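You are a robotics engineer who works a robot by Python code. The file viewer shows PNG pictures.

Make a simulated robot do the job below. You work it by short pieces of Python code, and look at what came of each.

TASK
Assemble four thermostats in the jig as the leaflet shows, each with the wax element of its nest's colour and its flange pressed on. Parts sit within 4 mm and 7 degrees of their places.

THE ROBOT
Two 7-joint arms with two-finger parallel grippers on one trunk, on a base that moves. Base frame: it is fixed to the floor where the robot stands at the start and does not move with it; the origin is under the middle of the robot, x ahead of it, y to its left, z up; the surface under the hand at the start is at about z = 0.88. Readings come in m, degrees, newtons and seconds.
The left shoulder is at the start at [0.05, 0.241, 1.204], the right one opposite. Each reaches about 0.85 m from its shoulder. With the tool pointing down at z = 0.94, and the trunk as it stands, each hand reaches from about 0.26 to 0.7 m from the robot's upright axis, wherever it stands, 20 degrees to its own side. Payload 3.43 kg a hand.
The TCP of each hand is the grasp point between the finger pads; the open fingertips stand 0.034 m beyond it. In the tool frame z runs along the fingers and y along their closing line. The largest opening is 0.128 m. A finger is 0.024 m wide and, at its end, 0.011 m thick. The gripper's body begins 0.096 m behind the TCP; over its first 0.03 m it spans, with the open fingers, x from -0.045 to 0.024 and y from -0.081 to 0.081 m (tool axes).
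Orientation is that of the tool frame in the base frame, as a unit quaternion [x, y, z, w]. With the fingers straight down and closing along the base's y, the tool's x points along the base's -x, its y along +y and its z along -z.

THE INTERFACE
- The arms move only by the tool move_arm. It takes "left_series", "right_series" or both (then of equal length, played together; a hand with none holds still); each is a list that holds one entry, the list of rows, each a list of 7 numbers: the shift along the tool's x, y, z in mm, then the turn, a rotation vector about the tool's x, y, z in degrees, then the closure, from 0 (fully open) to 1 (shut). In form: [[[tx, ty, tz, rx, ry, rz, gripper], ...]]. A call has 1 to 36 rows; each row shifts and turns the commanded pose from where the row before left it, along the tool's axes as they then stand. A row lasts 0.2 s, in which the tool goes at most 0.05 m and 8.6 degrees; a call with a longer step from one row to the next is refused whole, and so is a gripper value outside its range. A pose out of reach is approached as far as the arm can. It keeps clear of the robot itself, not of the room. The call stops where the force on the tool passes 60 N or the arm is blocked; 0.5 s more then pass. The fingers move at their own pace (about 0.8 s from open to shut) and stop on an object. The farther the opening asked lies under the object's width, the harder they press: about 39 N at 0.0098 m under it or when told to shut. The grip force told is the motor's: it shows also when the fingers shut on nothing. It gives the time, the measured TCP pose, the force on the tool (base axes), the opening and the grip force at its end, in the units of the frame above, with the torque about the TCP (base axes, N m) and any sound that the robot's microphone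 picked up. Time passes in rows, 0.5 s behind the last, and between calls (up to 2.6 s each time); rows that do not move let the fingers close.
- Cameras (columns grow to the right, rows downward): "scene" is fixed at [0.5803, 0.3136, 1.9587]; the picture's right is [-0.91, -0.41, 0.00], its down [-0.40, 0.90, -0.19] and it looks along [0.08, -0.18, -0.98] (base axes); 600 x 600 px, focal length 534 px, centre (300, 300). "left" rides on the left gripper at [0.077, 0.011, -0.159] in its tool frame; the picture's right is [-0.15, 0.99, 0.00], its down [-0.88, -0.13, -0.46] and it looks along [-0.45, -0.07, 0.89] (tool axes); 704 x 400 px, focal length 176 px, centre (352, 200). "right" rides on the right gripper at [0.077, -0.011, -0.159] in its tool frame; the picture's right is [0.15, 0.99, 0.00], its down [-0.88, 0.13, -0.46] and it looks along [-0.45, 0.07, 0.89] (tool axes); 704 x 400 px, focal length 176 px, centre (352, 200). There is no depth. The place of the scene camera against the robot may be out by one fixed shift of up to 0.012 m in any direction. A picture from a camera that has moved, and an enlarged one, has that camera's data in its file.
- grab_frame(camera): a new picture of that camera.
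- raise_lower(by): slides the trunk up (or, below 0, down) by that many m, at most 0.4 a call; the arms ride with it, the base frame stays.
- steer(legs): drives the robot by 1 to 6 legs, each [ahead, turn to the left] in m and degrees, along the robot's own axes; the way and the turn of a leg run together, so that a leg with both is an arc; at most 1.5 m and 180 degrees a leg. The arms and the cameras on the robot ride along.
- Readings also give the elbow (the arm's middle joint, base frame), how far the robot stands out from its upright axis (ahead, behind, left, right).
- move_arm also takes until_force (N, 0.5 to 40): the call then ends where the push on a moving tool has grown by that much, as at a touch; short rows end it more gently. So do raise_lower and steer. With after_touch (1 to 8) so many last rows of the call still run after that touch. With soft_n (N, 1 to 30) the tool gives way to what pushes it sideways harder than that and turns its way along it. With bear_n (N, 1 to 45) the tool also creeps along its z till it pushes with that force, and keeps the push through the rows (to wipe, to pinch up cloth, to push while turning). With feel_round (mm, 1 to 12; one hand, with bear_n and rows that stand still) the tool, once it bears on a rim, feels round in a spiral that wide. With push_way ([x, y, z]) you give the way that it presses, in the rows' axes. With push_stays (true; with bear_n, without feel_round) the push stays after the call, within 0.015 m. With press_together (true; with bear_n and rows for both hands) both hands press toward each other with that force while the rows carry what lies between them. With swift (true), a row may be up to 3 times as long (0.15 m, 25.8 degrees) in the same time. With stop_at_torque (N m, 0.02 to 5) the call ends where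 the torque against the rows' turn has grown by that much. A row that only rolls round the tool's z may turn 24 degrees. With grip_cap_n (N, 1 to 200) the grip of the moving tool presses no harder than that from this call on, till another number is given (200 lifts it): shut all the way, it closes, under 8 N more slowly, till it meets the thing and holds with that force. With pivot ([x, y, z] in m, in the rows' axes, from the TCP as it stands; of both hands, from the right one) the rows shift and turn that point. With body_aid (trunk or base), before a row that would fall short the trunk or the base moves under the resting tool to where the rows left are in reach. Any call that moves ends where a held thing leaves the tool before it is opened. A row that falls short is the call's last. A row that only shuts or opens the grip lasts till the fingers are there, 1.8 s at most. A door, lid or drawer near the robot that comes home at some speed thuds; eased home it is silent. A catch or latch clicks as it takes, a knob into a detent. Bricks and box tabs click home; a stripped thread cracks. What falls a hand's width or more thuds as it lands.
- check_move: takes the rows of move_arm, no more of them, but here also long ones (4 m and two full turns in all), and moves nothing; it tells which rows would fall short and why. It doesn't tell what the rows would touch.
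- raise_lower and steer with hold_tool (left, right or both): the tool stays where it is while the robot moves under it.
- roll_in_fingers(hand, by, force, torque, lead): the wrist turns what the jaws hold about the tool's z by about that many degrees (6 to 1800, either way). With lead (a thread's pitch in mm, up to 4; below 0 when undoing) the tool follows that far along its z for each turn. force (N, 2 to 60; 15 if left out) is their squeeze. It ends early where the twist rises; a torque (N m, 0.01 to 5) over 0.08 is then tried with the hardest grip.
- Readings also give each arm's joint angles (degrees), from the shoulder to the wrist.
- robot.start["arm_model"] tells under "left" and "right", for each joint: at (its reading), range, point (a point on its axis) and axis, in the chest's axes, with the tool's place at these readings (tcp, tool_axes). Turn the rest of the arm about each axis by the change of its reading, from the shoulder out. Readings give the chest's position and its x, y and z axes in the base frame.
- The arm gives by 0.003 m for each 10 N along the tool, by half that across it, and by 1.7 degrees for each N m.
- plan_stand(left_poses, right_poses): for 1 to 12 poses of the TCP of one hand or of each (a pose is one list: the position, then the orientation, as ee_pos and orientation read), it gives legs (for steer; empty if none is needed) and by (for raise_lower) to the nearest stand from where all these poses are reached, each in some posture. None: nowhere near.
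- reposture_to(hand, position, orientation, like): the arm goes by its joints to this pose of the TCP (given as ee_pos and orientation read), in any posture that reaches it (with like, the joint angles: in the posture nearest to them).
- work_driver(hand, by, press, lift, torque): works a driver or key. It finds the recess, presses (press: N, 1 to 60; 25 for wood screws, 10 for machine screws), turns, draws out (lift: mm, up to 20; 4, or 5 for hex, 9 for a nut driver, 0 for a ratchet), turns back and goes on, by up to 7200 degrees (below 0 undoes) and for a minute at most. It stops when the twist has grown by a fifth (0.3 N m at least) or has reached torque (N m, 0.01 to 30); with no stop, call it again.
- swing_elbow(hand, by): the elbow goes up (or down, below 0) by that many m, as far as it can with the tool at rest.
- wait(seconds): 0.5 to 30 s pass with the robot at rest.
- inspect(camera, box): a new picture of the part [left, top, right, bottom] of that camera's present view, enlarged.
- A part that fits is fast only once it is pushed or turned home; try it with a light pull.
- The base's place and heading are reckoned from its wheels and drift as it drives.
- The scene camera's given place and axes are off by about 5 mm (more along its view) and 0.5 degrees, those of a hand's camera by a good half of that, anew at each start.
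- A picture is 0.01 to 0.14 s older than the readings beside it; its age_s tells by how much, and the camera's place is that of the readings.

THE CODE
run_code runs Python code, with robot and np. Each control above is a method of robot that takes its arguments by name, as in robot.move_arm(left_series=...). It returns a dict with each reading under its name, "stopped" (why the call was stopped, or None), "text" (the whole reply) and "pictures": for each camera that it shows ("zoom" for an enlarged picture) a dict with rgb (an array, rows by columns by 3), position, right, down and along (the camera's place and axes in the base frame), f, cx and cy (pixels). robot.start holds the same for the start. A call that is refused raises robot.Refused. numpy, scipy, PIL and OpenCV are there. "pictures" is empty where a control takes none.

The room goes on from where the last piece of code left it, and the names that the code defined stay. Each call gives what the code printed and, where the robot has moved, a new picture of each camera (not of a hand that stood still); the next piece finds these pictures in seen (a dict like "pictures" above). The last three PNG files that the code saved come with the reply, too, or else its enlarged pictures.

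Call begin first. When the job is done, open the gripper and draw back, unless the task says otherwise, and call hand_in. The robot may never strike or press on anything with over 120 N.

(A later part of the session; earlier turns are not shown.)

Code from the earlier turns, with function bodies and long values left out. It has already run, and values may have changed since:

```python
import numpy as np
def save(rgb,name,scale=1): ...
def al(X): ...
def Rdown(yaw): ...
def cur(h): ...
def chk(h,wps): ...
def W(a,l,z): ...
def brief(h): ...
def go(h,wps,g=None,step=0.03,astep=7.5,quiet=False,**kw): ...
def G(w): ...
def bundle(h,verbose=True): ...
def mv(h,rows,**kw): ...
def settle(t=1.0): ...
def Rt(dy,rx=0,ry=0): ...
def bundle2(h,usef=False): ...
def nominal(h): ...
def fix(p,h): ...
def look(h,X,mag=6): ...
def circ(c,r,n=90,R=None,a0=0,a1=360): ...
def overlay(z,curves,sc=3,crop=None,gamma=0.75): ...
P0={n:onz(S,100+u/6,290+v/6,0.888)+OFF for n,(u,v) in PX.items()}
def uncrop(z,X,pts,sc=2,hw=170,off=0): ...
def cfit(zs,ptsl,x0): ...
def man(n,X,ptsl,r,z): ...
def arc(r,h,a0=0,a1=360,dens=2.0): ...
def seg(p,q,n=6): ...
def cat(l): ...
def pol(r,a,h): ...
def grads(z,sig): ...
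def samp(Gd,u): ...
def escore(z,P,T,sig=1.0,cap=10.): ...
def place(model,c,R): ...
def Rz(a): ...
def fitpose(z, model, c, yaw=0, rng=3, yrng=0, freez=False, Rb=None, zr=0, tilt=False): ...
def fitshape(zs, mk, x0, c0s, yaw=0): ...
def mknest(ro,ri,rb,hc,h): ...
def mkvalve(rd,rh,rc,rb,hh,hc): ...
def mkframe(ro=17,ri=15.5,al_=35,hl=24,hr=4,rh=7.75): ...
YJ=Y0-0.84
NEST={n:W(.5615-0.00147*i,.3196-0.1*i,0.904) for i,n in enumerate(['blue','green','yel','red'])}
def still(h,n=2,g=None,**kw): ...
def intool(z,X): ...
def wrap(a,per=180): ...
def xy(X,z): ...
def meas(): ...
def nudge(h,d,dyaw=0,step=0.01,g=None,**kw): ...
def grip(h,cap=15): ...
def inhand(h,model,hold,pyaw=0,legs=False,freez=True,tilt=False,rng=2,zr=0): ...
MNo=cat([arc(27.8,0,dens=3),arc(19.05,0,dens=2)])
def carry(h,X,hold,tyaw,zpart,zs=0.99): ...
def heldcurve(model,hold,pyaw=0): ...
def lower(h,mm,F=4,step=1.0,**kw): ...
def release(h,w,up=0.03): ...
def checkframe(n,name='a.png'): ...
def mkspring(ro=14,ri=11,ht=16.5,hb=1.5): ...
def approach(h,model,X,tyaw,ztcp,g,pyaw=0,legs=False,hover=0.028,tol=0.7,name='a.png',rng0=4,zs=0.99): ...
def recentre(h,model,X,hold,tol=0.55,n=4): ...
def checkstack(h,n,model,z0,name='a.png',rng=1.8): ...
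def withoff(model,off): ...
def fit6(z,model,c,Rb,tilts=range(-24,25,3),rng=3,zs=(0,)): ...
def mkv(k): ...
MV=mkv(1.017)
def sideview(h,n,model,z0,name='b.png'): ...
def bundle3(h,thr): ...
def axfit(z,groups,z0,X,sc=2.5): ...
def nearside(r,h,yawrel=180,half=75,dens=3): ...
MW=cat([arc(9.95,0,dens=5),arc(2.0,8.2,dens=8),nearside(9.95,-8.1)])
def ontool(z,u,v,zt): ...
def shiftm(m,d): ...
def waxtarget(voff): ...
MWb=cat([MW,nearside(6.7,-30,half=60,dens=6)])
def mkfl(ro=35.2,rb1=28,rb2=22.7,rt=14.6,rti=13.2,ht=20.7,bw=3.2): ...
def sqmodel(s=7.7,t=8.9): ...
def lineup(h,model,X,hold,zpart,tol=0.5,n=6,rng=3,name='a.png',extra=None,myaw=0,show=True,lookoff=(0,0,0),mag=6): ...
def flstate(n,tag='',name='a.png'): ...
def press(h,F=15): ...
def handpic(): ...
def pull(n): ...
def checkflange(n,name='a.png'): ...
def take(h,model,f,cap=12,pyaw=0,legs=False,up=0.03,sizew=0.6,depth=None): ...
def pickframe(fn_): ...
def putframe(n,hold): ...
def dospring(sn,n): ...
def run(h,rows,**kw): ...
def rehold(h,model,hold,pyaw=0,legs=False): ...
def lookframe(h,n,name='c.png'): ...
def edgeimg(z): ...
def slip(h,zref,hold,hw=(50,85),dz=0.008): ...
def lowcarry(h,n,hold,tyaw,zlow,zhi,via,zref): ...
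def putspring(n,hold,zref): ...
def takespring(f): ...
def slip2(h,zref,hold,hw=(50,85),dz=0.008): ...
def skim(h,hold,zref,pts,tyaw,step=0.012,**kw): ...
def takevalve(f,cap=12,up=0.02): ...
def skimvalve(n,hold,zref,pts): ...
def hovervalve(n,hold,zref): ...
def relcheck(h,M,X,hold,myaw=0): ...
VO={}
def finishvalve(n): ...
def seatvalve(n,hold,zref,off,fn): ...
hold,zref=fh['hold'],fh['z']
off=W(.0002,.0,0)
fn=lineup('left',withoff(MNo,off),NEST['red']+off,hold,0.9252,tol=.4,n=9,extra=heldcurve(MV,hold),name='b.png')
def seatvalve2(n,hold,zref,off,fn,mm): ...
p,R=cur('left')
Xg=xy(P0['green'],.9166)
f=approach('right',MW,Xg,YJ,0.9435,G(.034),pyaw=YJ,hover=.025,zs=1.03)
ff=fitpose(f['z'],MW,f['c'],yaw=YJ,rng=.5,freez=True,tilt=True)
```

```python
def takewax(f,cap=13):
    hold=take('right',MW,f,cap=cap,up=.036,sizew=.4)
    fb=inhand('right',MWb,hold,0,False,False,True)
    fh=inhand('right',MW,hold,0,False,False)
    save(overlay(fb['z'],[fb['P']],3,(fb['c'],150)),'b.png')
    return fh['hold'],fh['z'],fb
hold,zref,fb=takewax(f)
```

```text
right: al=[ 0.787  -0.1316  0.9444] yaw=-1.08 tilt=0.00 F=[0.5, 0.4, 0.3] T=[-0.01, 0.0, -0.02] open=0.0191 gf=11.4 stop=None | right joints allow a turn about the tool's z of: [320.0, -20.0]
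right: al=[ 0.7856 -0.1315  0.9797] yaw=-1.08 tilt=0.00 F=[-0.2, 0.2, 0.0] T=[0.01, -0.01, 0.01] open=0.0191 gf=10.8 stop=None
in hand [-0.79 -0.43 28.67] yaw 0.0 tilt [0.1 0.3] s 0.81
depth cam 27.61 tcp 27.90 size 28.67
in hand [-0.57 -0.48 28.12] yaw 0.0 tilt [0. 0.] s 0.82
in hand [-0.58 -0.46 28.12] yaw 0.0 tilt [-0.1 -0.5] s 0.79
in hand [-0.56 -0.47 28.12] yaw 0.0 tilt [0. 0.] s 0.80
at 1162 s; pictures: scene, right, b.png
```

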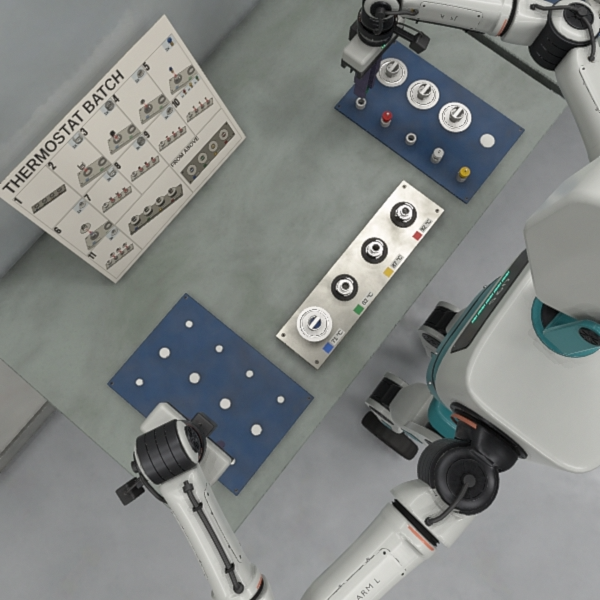

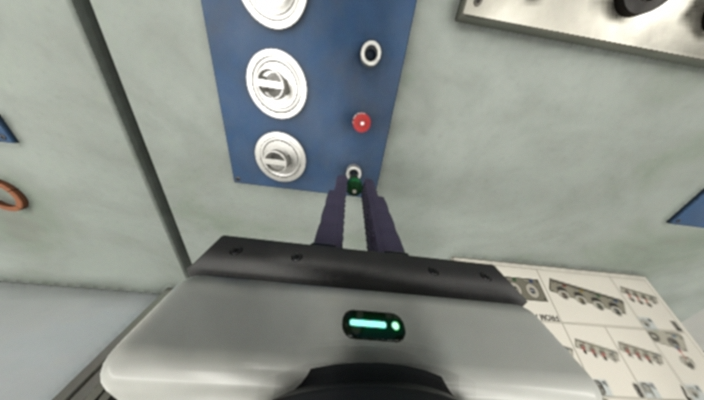

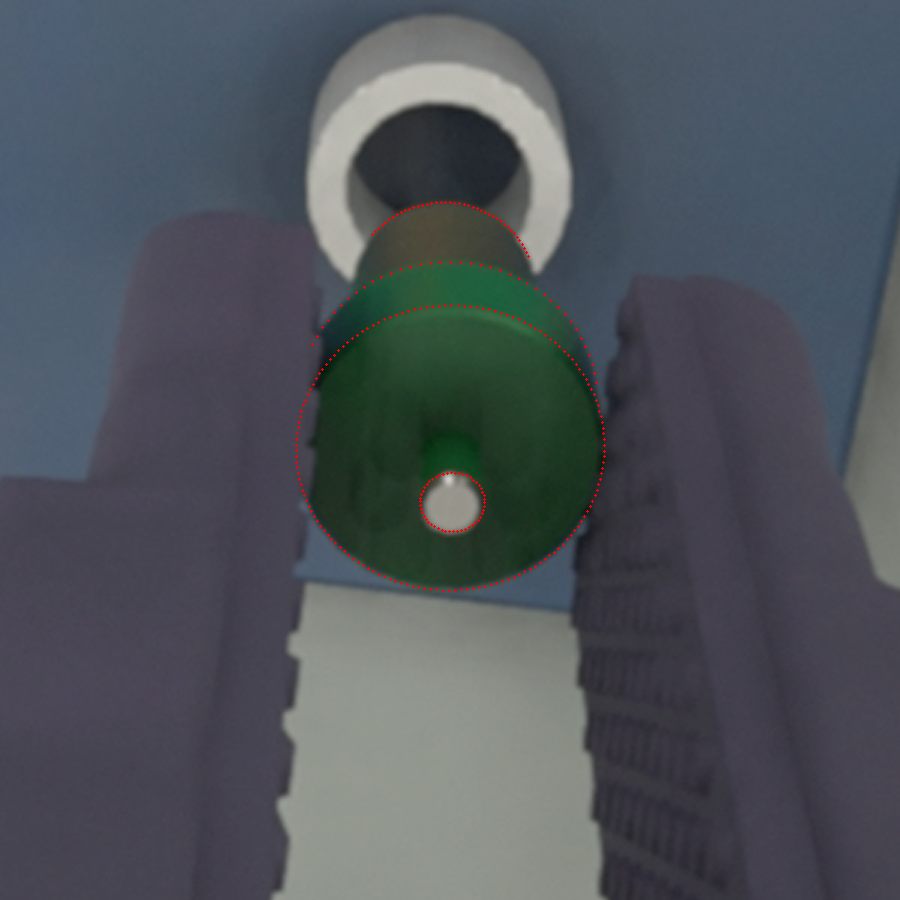

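```python
def leadof(fb): return intool(fb['z'],fb['c']+fb['R'].apply([0,0,-.030]))
def hoverwax(n,hold,zref,lead,pts):
    ln=al(NEST[n])[1]
    skim('right',hold,zref,[(a,l,zz+.030) for a,l,zz in pts+[(0.64,ln,0.938)]],YJ,hw=(50,40),dz=0.0)
    z=look('right',NEST[n]+[0,0,.01]); fn=fitpose(z,MNo,NEST[n],rng=5); fp=fitpose(z,MV,xy(fn['c'],.9165)+VO[n],rng=1.2)
    print('valve off',(al(fp['c']-fn['c'])*1000)[:2].round(2),'stored',(al(VO[n])*1000)[:2].round(2),'s %.2f'%fp['s'])
    save(overlay(z,[fn['P'],fp['P']],2.5,(fn['c'],190)),'c.png')
    voff=VO[n]; R1=Rdown(YJ)
    go('right',[(xy(NEST[n]+voff,0.938)-R1.apply(lead/1000),R1)],quiet=True,step=0.01); settle(0.5)
    d,z=slip2('right',zref,hold,hw=(50,40),dz=0); assert np.abs(d).max()<1.2
    fn=lineup('right',waxtarget(voff),NEST[n]+voff,lead,0.928,tol=.45,n=9,extra=heldcurve(MWb,hold),name='b.png')
    return fn
lead=leadof(fb); print(lead); lead=(lead+hold+[0,0,30])/2
fn=hoverwax('green',hold,zref,lead,[(0.77,-0.05,0.920),(0.75,-0.02,0.895),(0.66,0.2195,0.895)])
f,z=relcheck('right',waxtarget(VO['green']),fn['c'],lead)
```

```text
[-0.8223 -0.5204 58.1233]
slip px -0.01 0.06 match 0.95 open 0.0191 gf 10.9 [ 0.7705 -0.0498  0.9793]
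slip px -0.03 0.10 match 0.95 open 0.0191 gf 11.0 [ 0.748  -0.0199  0.9506]
slip px -0.02 -0.01 match 0.95 open 0.0191 gf 11.4 [0.6597 0.2207 0.955 ]
slip px -0.02 0.04 match 0.93 open 0.0191 gf 10.8 [0.6402 0.2205 0.9938]
valve off [-1.17  1.29] stored [-1.21  1.24] s 1.18
slip px -0.12 0.16 match 0.90 open 0.0191 gf 11.7 [0.5615 0.2201 0.9975]
target [0.5617 0.2206 0.904 ] s 0.68 err [ -0.6    1.66 -12.21] yaw -0.87 tilt 0.47 [0.4, -0.7, -0.4]
target [0.5605 0.2213 0.904 ] s 0.52 err [-0.09  0.84 -0.59] yaw -0.80 tilt 0.49 [0.5, 0.0, -0.1]
target [0.5613 0.2203 0.904 ] s 0.53 err [ 1.29  0.21 -2.05] yaw -0.71 tilt 0.52 [-0.5, 0.1, -0.4]
target [0.5607 0.2187 0.904 ] s 0.49 err [ 0.12 -0.53  0.23] yaw -0.69 tilt 0.50 [0.3, 0.1, -0.4]
target [0.5606 0.2187 0.904 ] s 0.51 err [ 0.01 -0.46  0.23] yaw -0.70 tilt 0.50 [0.2, 0.0, -0.3]
target [0.5623 0.2216 0.904 ] s 0.51 err [0.56 1.02 0.63] yaw -0.83 tilt 0.50 [-0.2, 1.0, 0.0]
target [0.5604 0.2218 0.904 ] s 0.52 err [-0.63  0.32 -0.16] yaw -0.71 tilt 0.52 [-0.3, 0.9, 0.3]
target [0.5607 0.2213 0.904 ] s 0.51 err [ 0.11 -0.48 -0.6 ] yaw -0.71 tilt 0.48 [0.8, 0.7, -0.5]
target [0.5621 0.2213 0.904 ] s 0.50 err [-0.14 -0.45  1.38] yaw -0.79 tilt 0.54 [-0.5, 0.0, -0.3]
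free-depth: ring z 0.9041 rel [ -0.15  -0.45 -22.56] cam toolz 0.9847 read 0.9842
at 1189 s; pictures: scene, right, c.png, b.png
```

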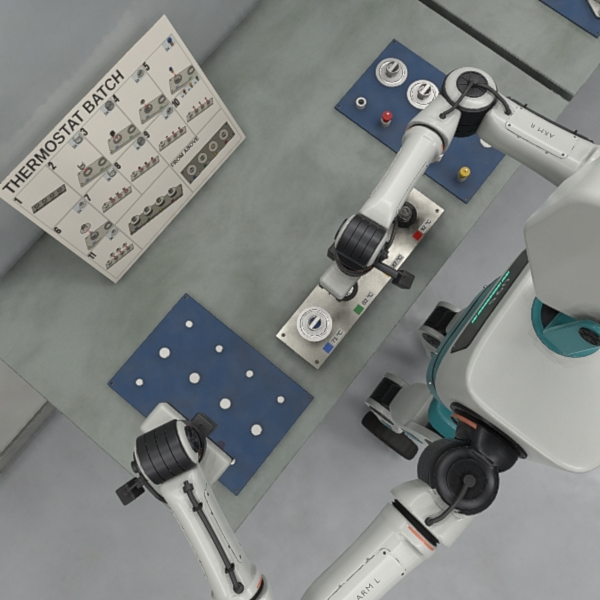

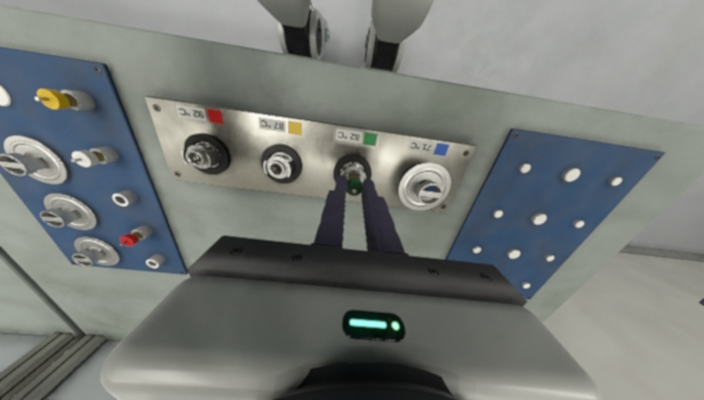

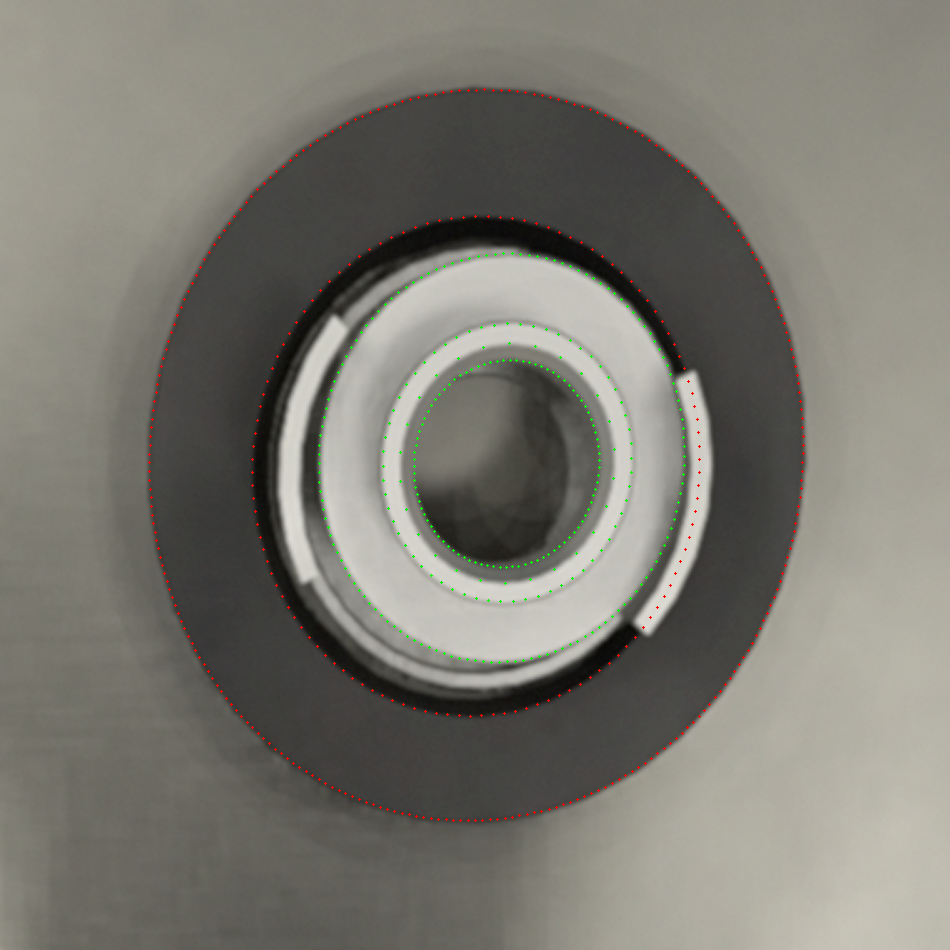

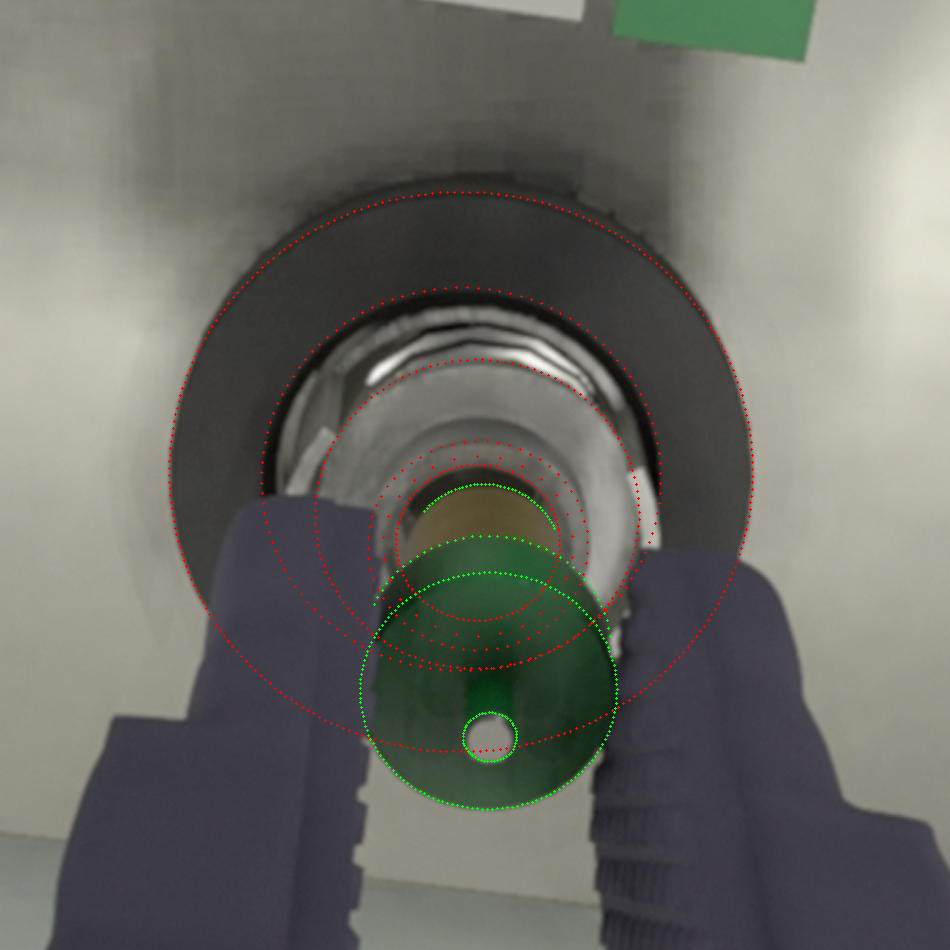

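```python
nudge('right',W(.0003,-.0007,-.001),step=0.001,until_force=2.5); settle(0.8)
f,z=relcheck('right',waxtarget(VO['green']),fn['c'],lead)
r=lower('right',9,F=2.5,step=.7)
d,z=slip2('right',zref,hold,hw=(50,40),dz=0)
f,z=relcheck('right',waxtarget(VO['green']),fn['c'],lead)
save(overlay(z,[f['P']]+heldcurve(MWb,hold)(z),2.5,(fn['c'],190)),'b.png')
```

```text
free-depth: ring z 0.9046 rel [ -0.18  -0.44 -21.24] cam toolz 0.9840 read 0.9838
right: al=[0.56   0.2202 0.9756] yaw=-0.61 tilt=0.46 F=[0.1, 0.6, -0.5] T=[-0.01, -0.03, 0.0] open=0.0191 gf=11.0 stop=None | right joints allow a turn about the tool's z of: [250.0, -90.0]
  then [0.5602 0.2202 0.9757] [0.6, -0.7, -0.1]
slip px 0.04 0.29 match 0.87 open 0.0191 gf 11.2 [0.5602 0.2202 0.9757]
free-depth: ring z 0.9047 rel [ -0.2    0.76 -13.6 ] cam toolz 0.9765 read 0.9757
at 1195 s; pictures: scene, right, b.png
```

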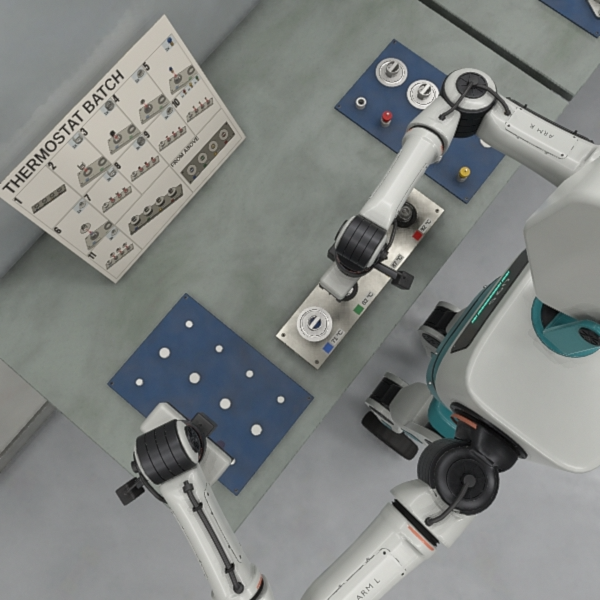

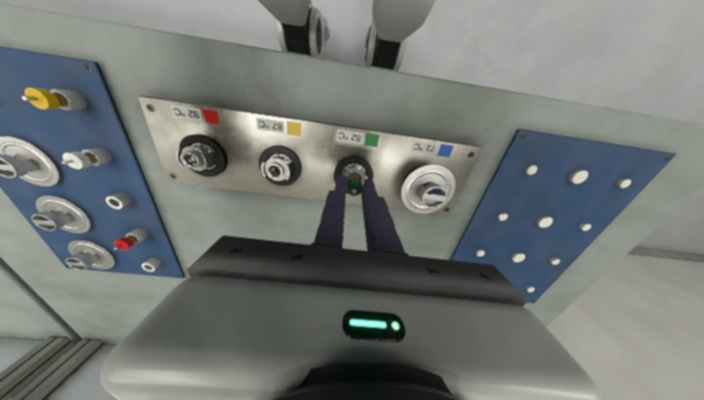

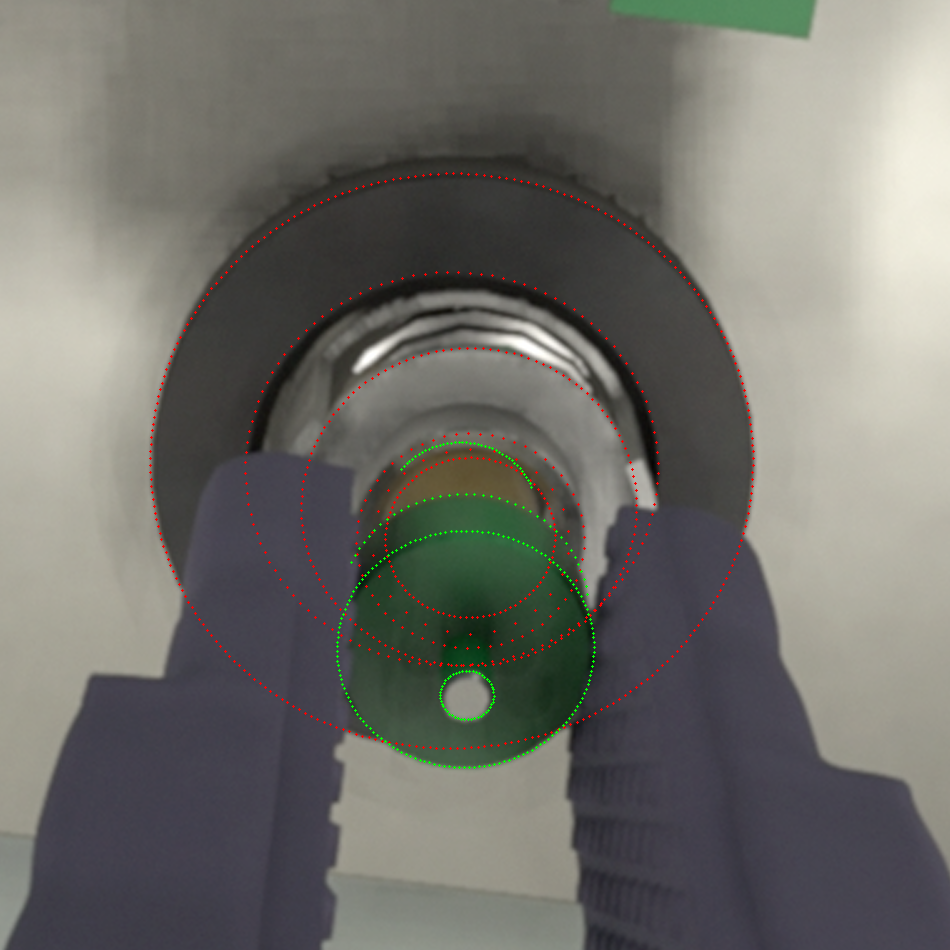

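```python
WO={}
def seatwax(n,hold,zref,lead,fn,mm):
    r=lower('right',mm,F=2.5,step=.7)
    d,z=slip2('right',zref,hold,hw=(50,40),dz=0)
    zt=(cur('right')[0][2]+z['toolp'][2])/2-hold[2]/1000; print('head top z %.4f'%zt)
    if zt<0.9340 and np.abs(d).max()<2.5:
        release('right',.034,up=.028)
        WO[n],fo=checkstack('right',n,MW,.9324,rng=2.4)
    else:
        print('NOT SEATED'); save(overlay(z,heldcurve(MWb,hold)(z),2.5,(fn['c'],190)),'b.png')
seatwax('green',hold,zref,lead,fn,18.5)
```

```text
right: al=[0.5624 0.2213 0.9588] yaw=-0.61 tilt=0.46 F=[0.2, -0.2, 1.1] T=[0.01, 0.0, 0.02] open=0.0191 gf=11.2 stop=stopped in row 24 (right hand): the force on the tool changed by as much as was asked; the commanded pose now lies on the row's line, as far along as the tool got | right joints allow a turn about the tool's z of: [260.0, -90.0] / stopped in row 24 (right hand): the force on the tool changed by as much as was asked; the commanded pose now lies on the row's line, as far along as the tool got
  then [0.5623 0.2212 0.9588] [0.1, -0.6, 0.2]
slip px -0.02 -0.10 match 0.85 open 0.0191 gf 11.2 [0.5623 0.2212 0.9588]
head top z 0.9309
right: al=[0.5623 0.2212 0.9589] yaw=-0.61 tilt=0.46 F=[-0.3, 0.1, 0.1] T=[-0.01, -0.01, 0.02] open=0.0339 gf=0.1 stop=None | right joints allow a turn about the tool's z of: [260.0, -90.0]
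nest [0.5627 0.2192 0.904 ] frame off [-0.36  0.54] yaw off 0.6 part off [-0.94  0.72] s 0.91
at 1204 s; pictures: scene, right, a.png
```

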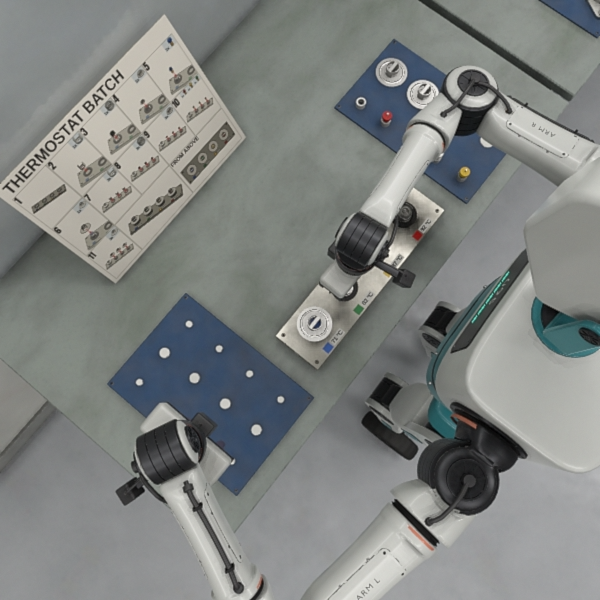

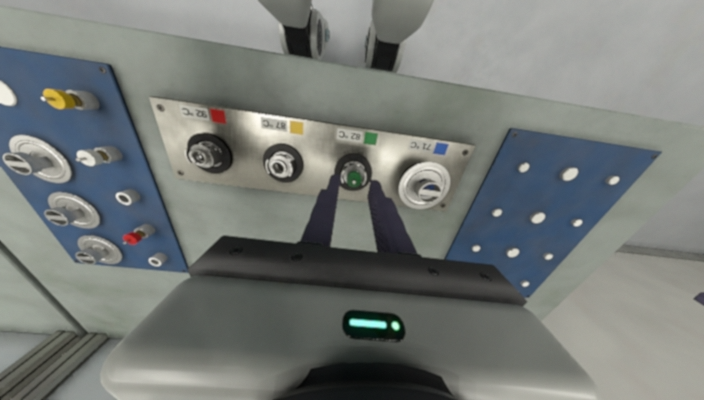

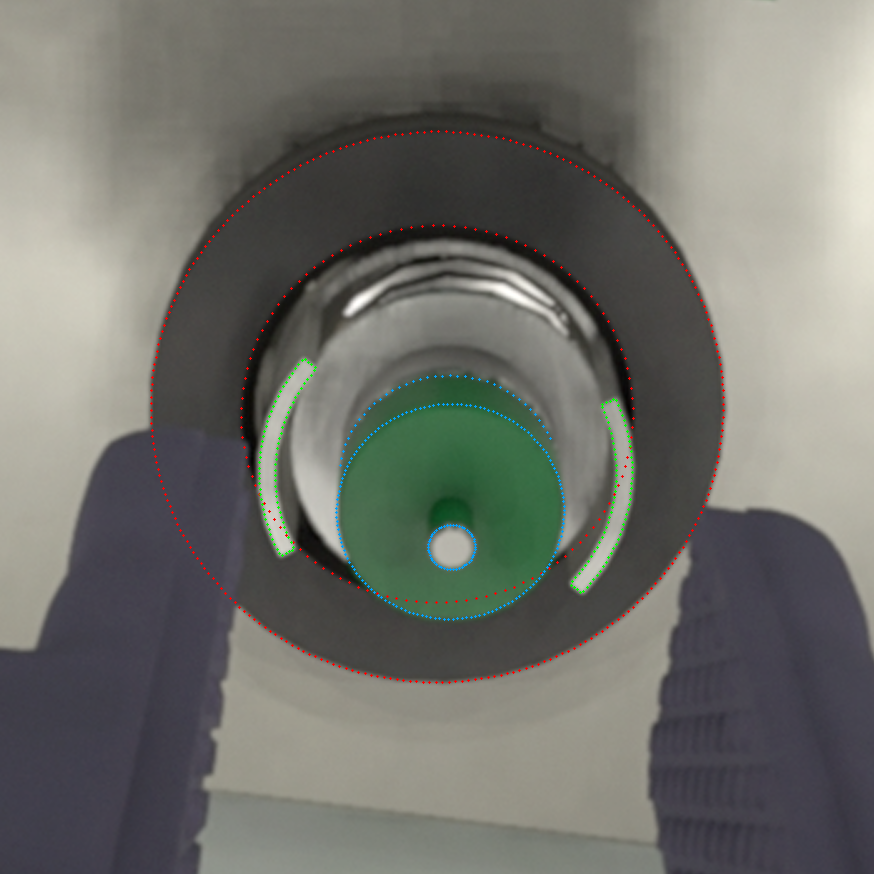

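```python
f=approach('right',MW,xy(P0['yel'],.9166),YJ,0.9435,G(.034),pyaw=YJ,hover=.025,zs=1.03)
print(brief('right'))
ff=fitpose(f['z'],MW,f['c'],yaw=YJ,rng=.5,freez=True,tilt=True); print(al(ff['c']),ff['tilt'],ff['s'])
```

```text
part [ 0.5158 -0.1307  0.9166] yaw -0.8 s 1.00 err [ 2.57  0.35 -0.47] eyaw -0.1 tilt 0.25
part [ 0.5159 -0.1301  0.9166] yaw -0.8 s 0.97 err [-0.7  -0.37 -0.98] eyaw -0.0 tilt 0.28
part [ 0.5148 -0.1307  0.9166] yaw -0.8 s 0.93 err [-0.2   1.56  0.43] eyaw -0.0 tilt 0.34
part [ 0.5149 -0.1291  0.9166] yaw -0.8 s 0.94 err [-0.35  0.17  0.27] eyaw -0.1 tilt 0.42
right: al=[ 0.5162 -0.1305  0.9438] yaw=-0.73 tilt=0.34 F=[-0.4, -0.3, -0.3] T=[-0.02, 0.0, -0.01] open=0.0339 gf=0.1 stop=None
[ 0.5144 -0.1292  0.918 ] [ 0.4341 -1.2832] 0.981962711630794
at 1216 s; pictures: scene, right, a.png
```

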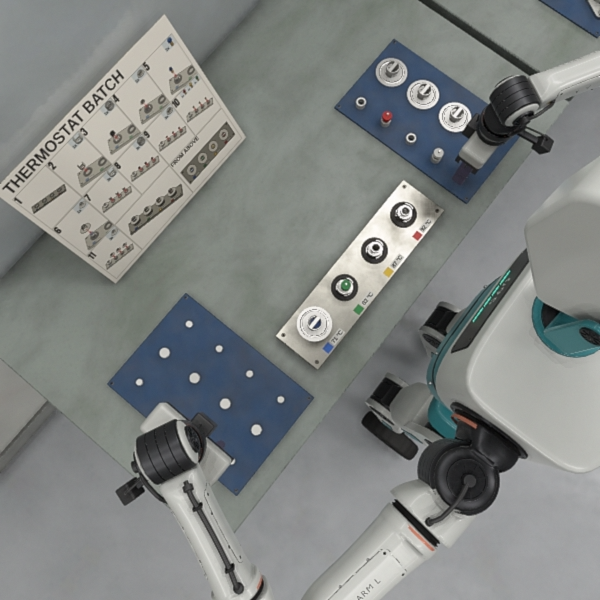

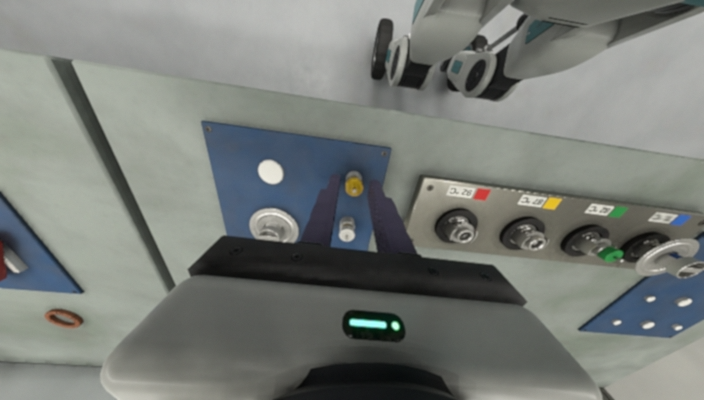

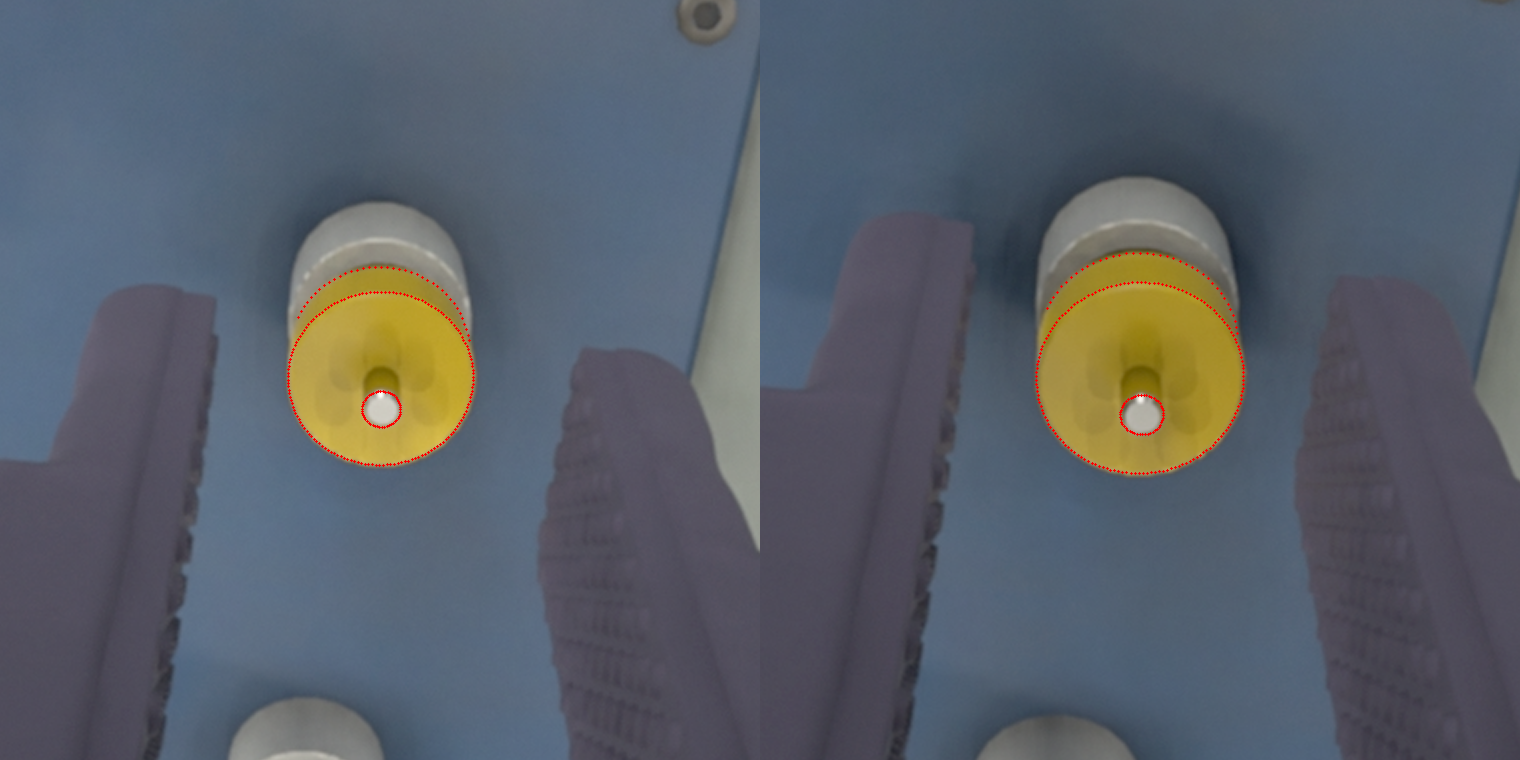

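```python
hold,zref,fb=takewax(f)
lead=leadof(fb); print(lead)
```

```text
right: al=[ 0.5162 -0.1305  0.9438] yaw=-0.73 tilt=0.34 F=[-0.3, -0.7, 0.2] T=[-0.02, 0.0, -0.05] open=0.0189 gf=10.6 stop=None | right joints allow a turn about the tool's z of: [290.0, -50.0]
right: al=[ 0.5146 -0.1298  0.9791] yaw=-0.73 tilt=0.34 F=[-1.1, 0.7, 0.0] T=[-0.02, 0.0, 0.01] open=0.0189 gf=10.8 stop=None
in hand [ 0.51 -0.62 26.08] yaw 0.0 tilt [-0.8 -1.2] s 0.76
depth cam 26.63 tcp 27.20 size 26.08
in hand [ 0.38 -0.55 26.58] yaw 0.0 tilt [0. 0.] s 0.74
in hand [ 0.34 -0.56 26.58] yaw 0.0 tilt [-0.3 -0.6] s 0.76
in hand [ 0.37 -0.56 26.58] yaw 0.0 tilt [0. 0.] s 0.77
[ 0.005  -0.6958 56.5759]
at 1222 s; pictures: scene, right, b.png
```

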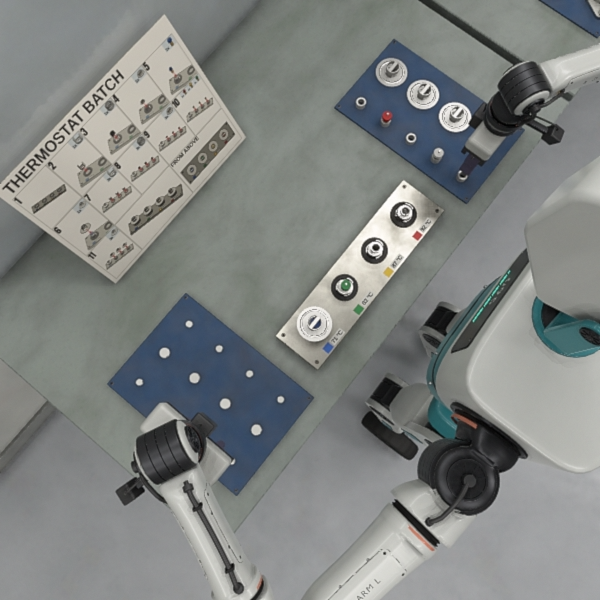

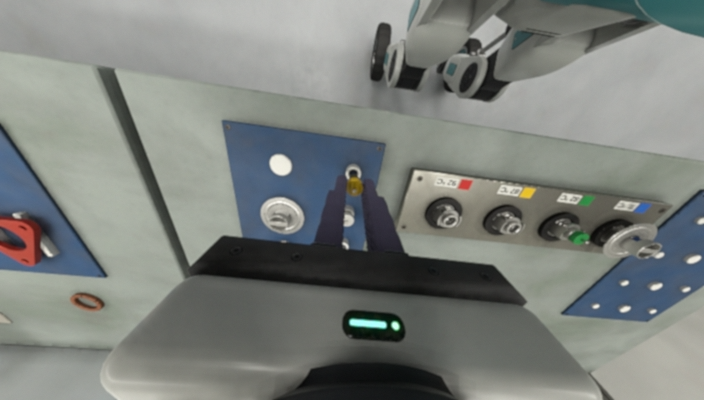

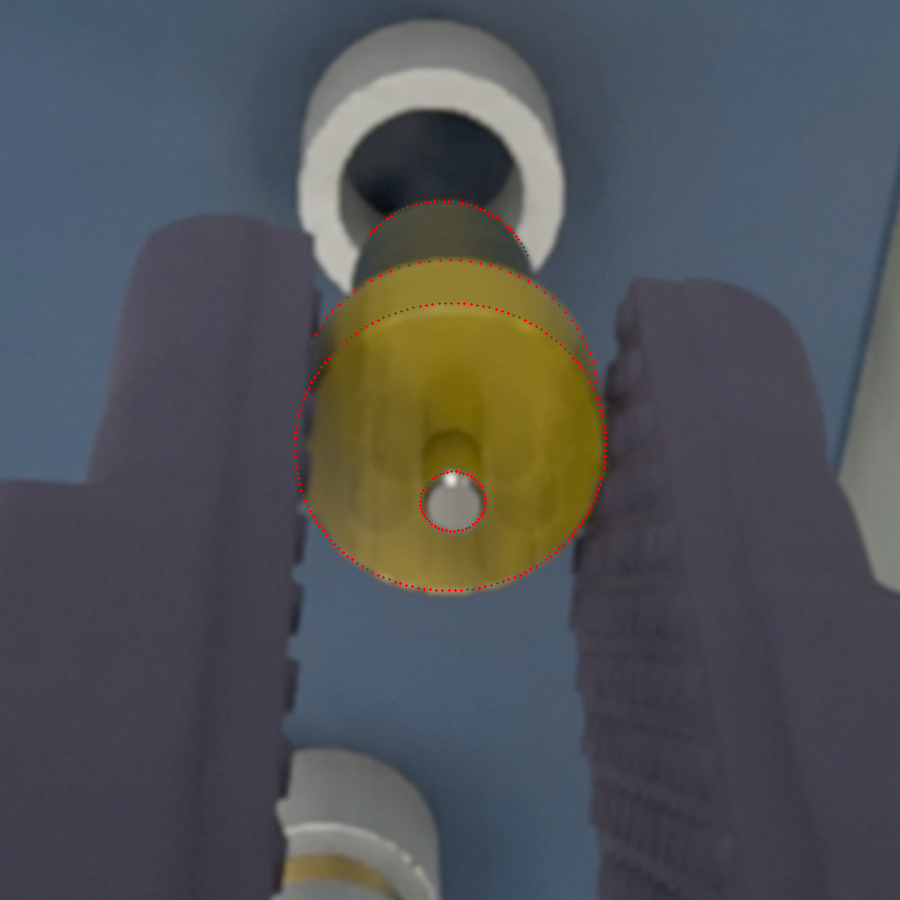

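```python
lead=(lead+hold+[0,0,30])/2
fn=hoverwax('yel',hold,zref,lead,[(0.54,-0.065,0.920),(0.655,-0.06,0.912),(0.655,0.1195,0.897)])
f,z=relcheck('right',waxtarget(VO['yel']),fn['c'],lead)
```

```text
slip px 0.10 0.04 match 0.96 open 0.0189 gf 10.3 [ 0.5396 -0.0642  0.9752]
slip px 0.16 0.03 match 0.93 open 0.0189 gf 10.9 [ 0.6565 -0.0598  0.9694]
slip px 0.24 0.03 match 0.91 open 0.0189 gf 10.9 [0.6561 0.1188 0.9529]
slip px 0.29 0.05 match 0.90 open 0.0189 gf 10.6 [0.6413 0.1198 0.9954]
valve off [-0.55  0.48] stored [-0.31  0.62] s 1.03
slip px 0.23 0.17 match 0.86 open 0.0189 gf 10.7 [0.5633 0.1207 0.9928]
target [0.5616 0.1203 0.904 ] s 0.69 err [-0.53  0.08 -9.14] yaw -0.85 tilt 0.35 [0.3, -0.7, -0.3]
target [0.5607 0.1206 0.904 ] s 0.55 err [ 0.76 -0.32 -1.13] yaw -0.88 tilt 0.34 [0.3, -0.6, 0.2]
target [0.5607 0.1206 0.904 ] s 0.58 err [ 0.72 -0.28 -1.13] yaw -0.89 tilt 0.34 [-0.4, 0.5, -1.1]
target [0.5614 0.1196 0.904 ] s 0.59 err [-0.32  0.34  0.49] yaw -0.88 tilt 0.37 [-0.2, 0.2, 0.6]
target [0.5614 0.1197 0.904 ] s 0.58 err [-0.3   0.33  0.49] yaw -0.88 tilt 0.37 [0.4, 0.3, 0.4]
free-depth: ring z 0.9026 rel [  0.07   0.44 -24.87] cam toolz 0.9841 read 0.9850
at 1243 s; pictures: scene, right, c.png, b.png
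```

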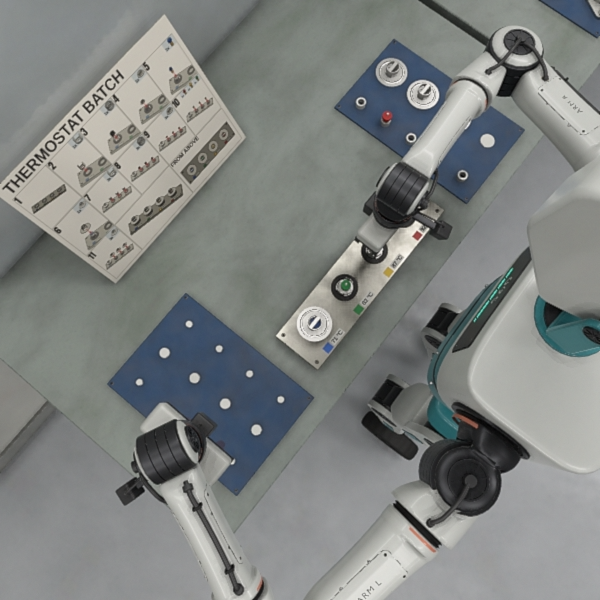

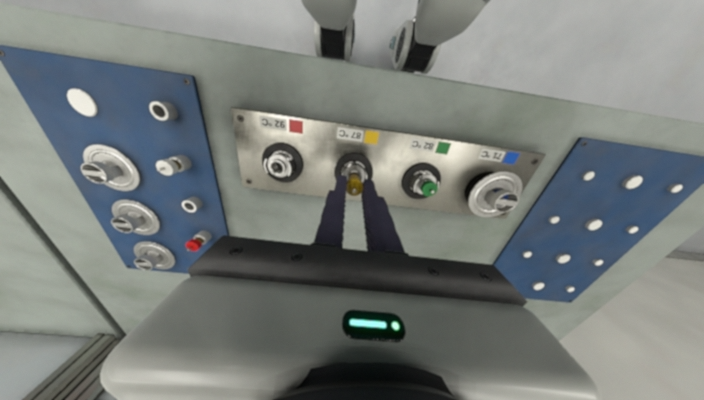

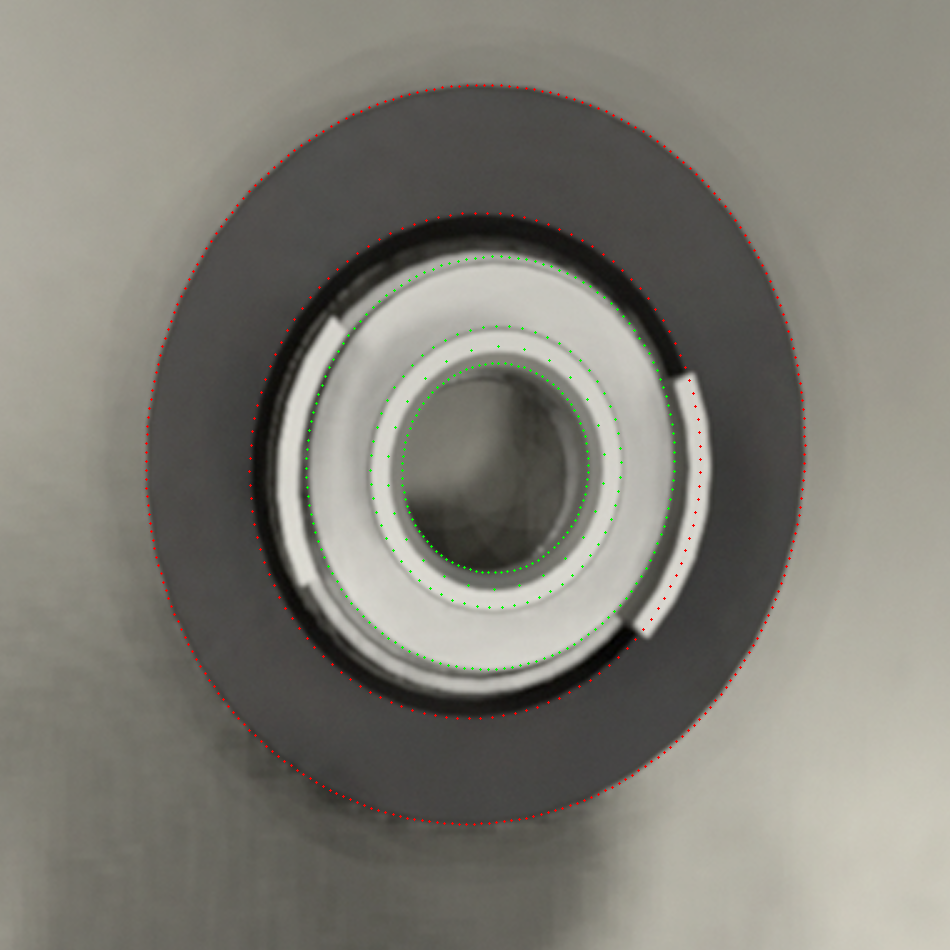

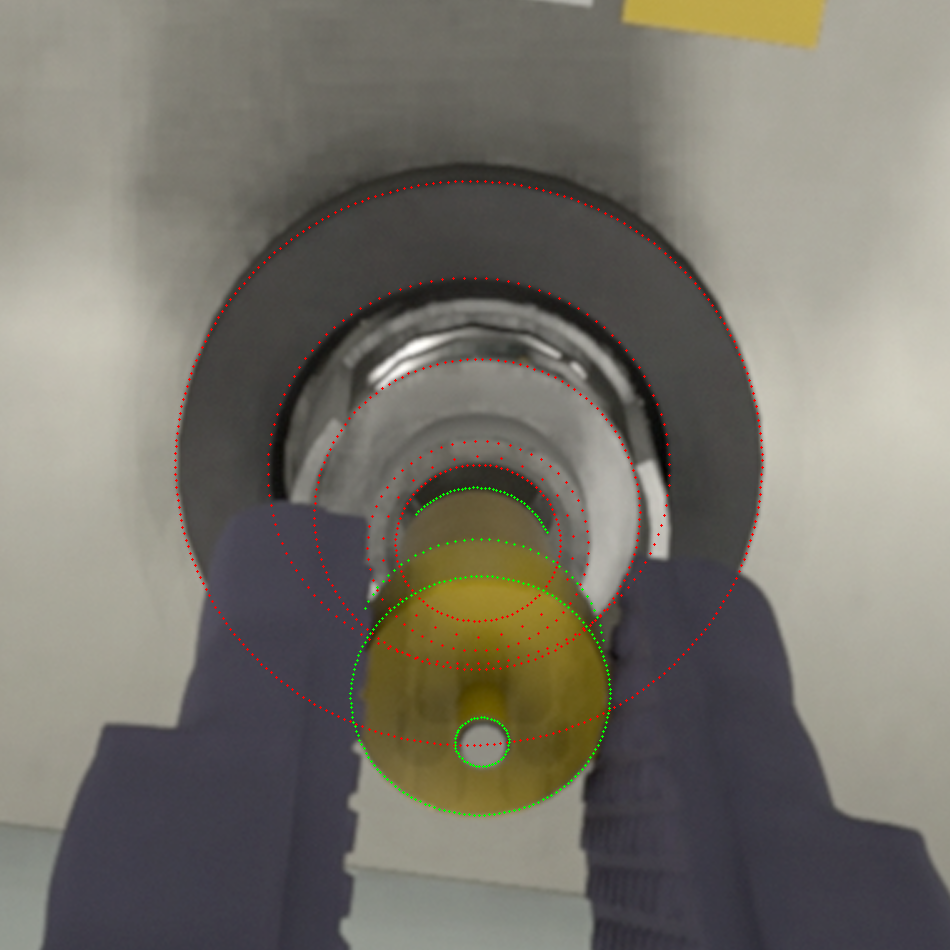

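```python
r=lower('right',11,F=2.5,step=.7)
d,z=slip2('right',zref,hold,hw=(50,40),dz=0)
f,z=relcheck('right',waxtarget(VO['yel']),fn['c'],lead)
save(overlay(z,[f['P']]+heldcurve(MWb,hold)(z),2.5,(fn['c'],190)),'b.png')
if cur('right')[0][2]-lead[2]/1000<0.920 and np.abs(d).max()<2: seatwax('yel',hold,zref,lead,fn,18)
```

```text
right: al=[0.5609 0.1225 0.9727] yaw=-0.84 tilt=0.34 F=[-0.4, 0.1, 0.5] T=[-0.01, 0.04, -0.04] open=0.0189 gf=10.7 stop=None | right joints allow a turn about the tool's z of: [260.0, -80.0]
  then [0.5609 0.1226 0.9731] [0.4, 0.3, -0.2]
slip px 0.19 0.46 match 0.85 open 0.0189 gf 10.9 [0.5609 0.1226 0.9731]
free-depth: ring z 0.9032 rel [  0.55  -0.01 -13.94] cam toolz 0.9737 read 0.9731
right: al=[0.5627 0.1215 0.9582] yaw=-0.84 tilt=0.23 F=[-0.3, 0.2, 1.5] T=[-0.01, 0.0, 0.01] open=0.0189 gf=11.1 stop=stopped in row 23 (right hand): the force on the tool changed by as much as was asked; the commanded pose now lies on the row's line, as far along as the tool got | right joints allow a turn about the tool's z of: [260.0, -80.0] / stopped in row 23 (right hand): the force on the tool changed by as much as was asked; the commanded pose now lies on the row's line, as far along as the tool got
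  then [0.5617 0.1208 0.958 ] [-0.3, -0.2, 0.7]
slip px 0.02 0.51 match 0.86 open 0.0189 gf 10.4 [0.5617 0.1208 0.958 ]
head top z 0.9321
right: al=[0.5617 0.1208 0.958 ] yaw=-0.97 tilt=0.26 F=[0.5, -0.6, 0.6] T=[0.02, 0.03, -0.02] open=0.0337 gf=0.0 stop=None | right joints allow a turn about the tool's z of: [260.0, -80.0]
nest [0.5611 0.1192 0.904 ] frame off [-0.04  0.59] yaw off 0.7 part off [0.13 0.14] s 0.96
at 1257 s; pictures: scene, right, b.png, a.png
```

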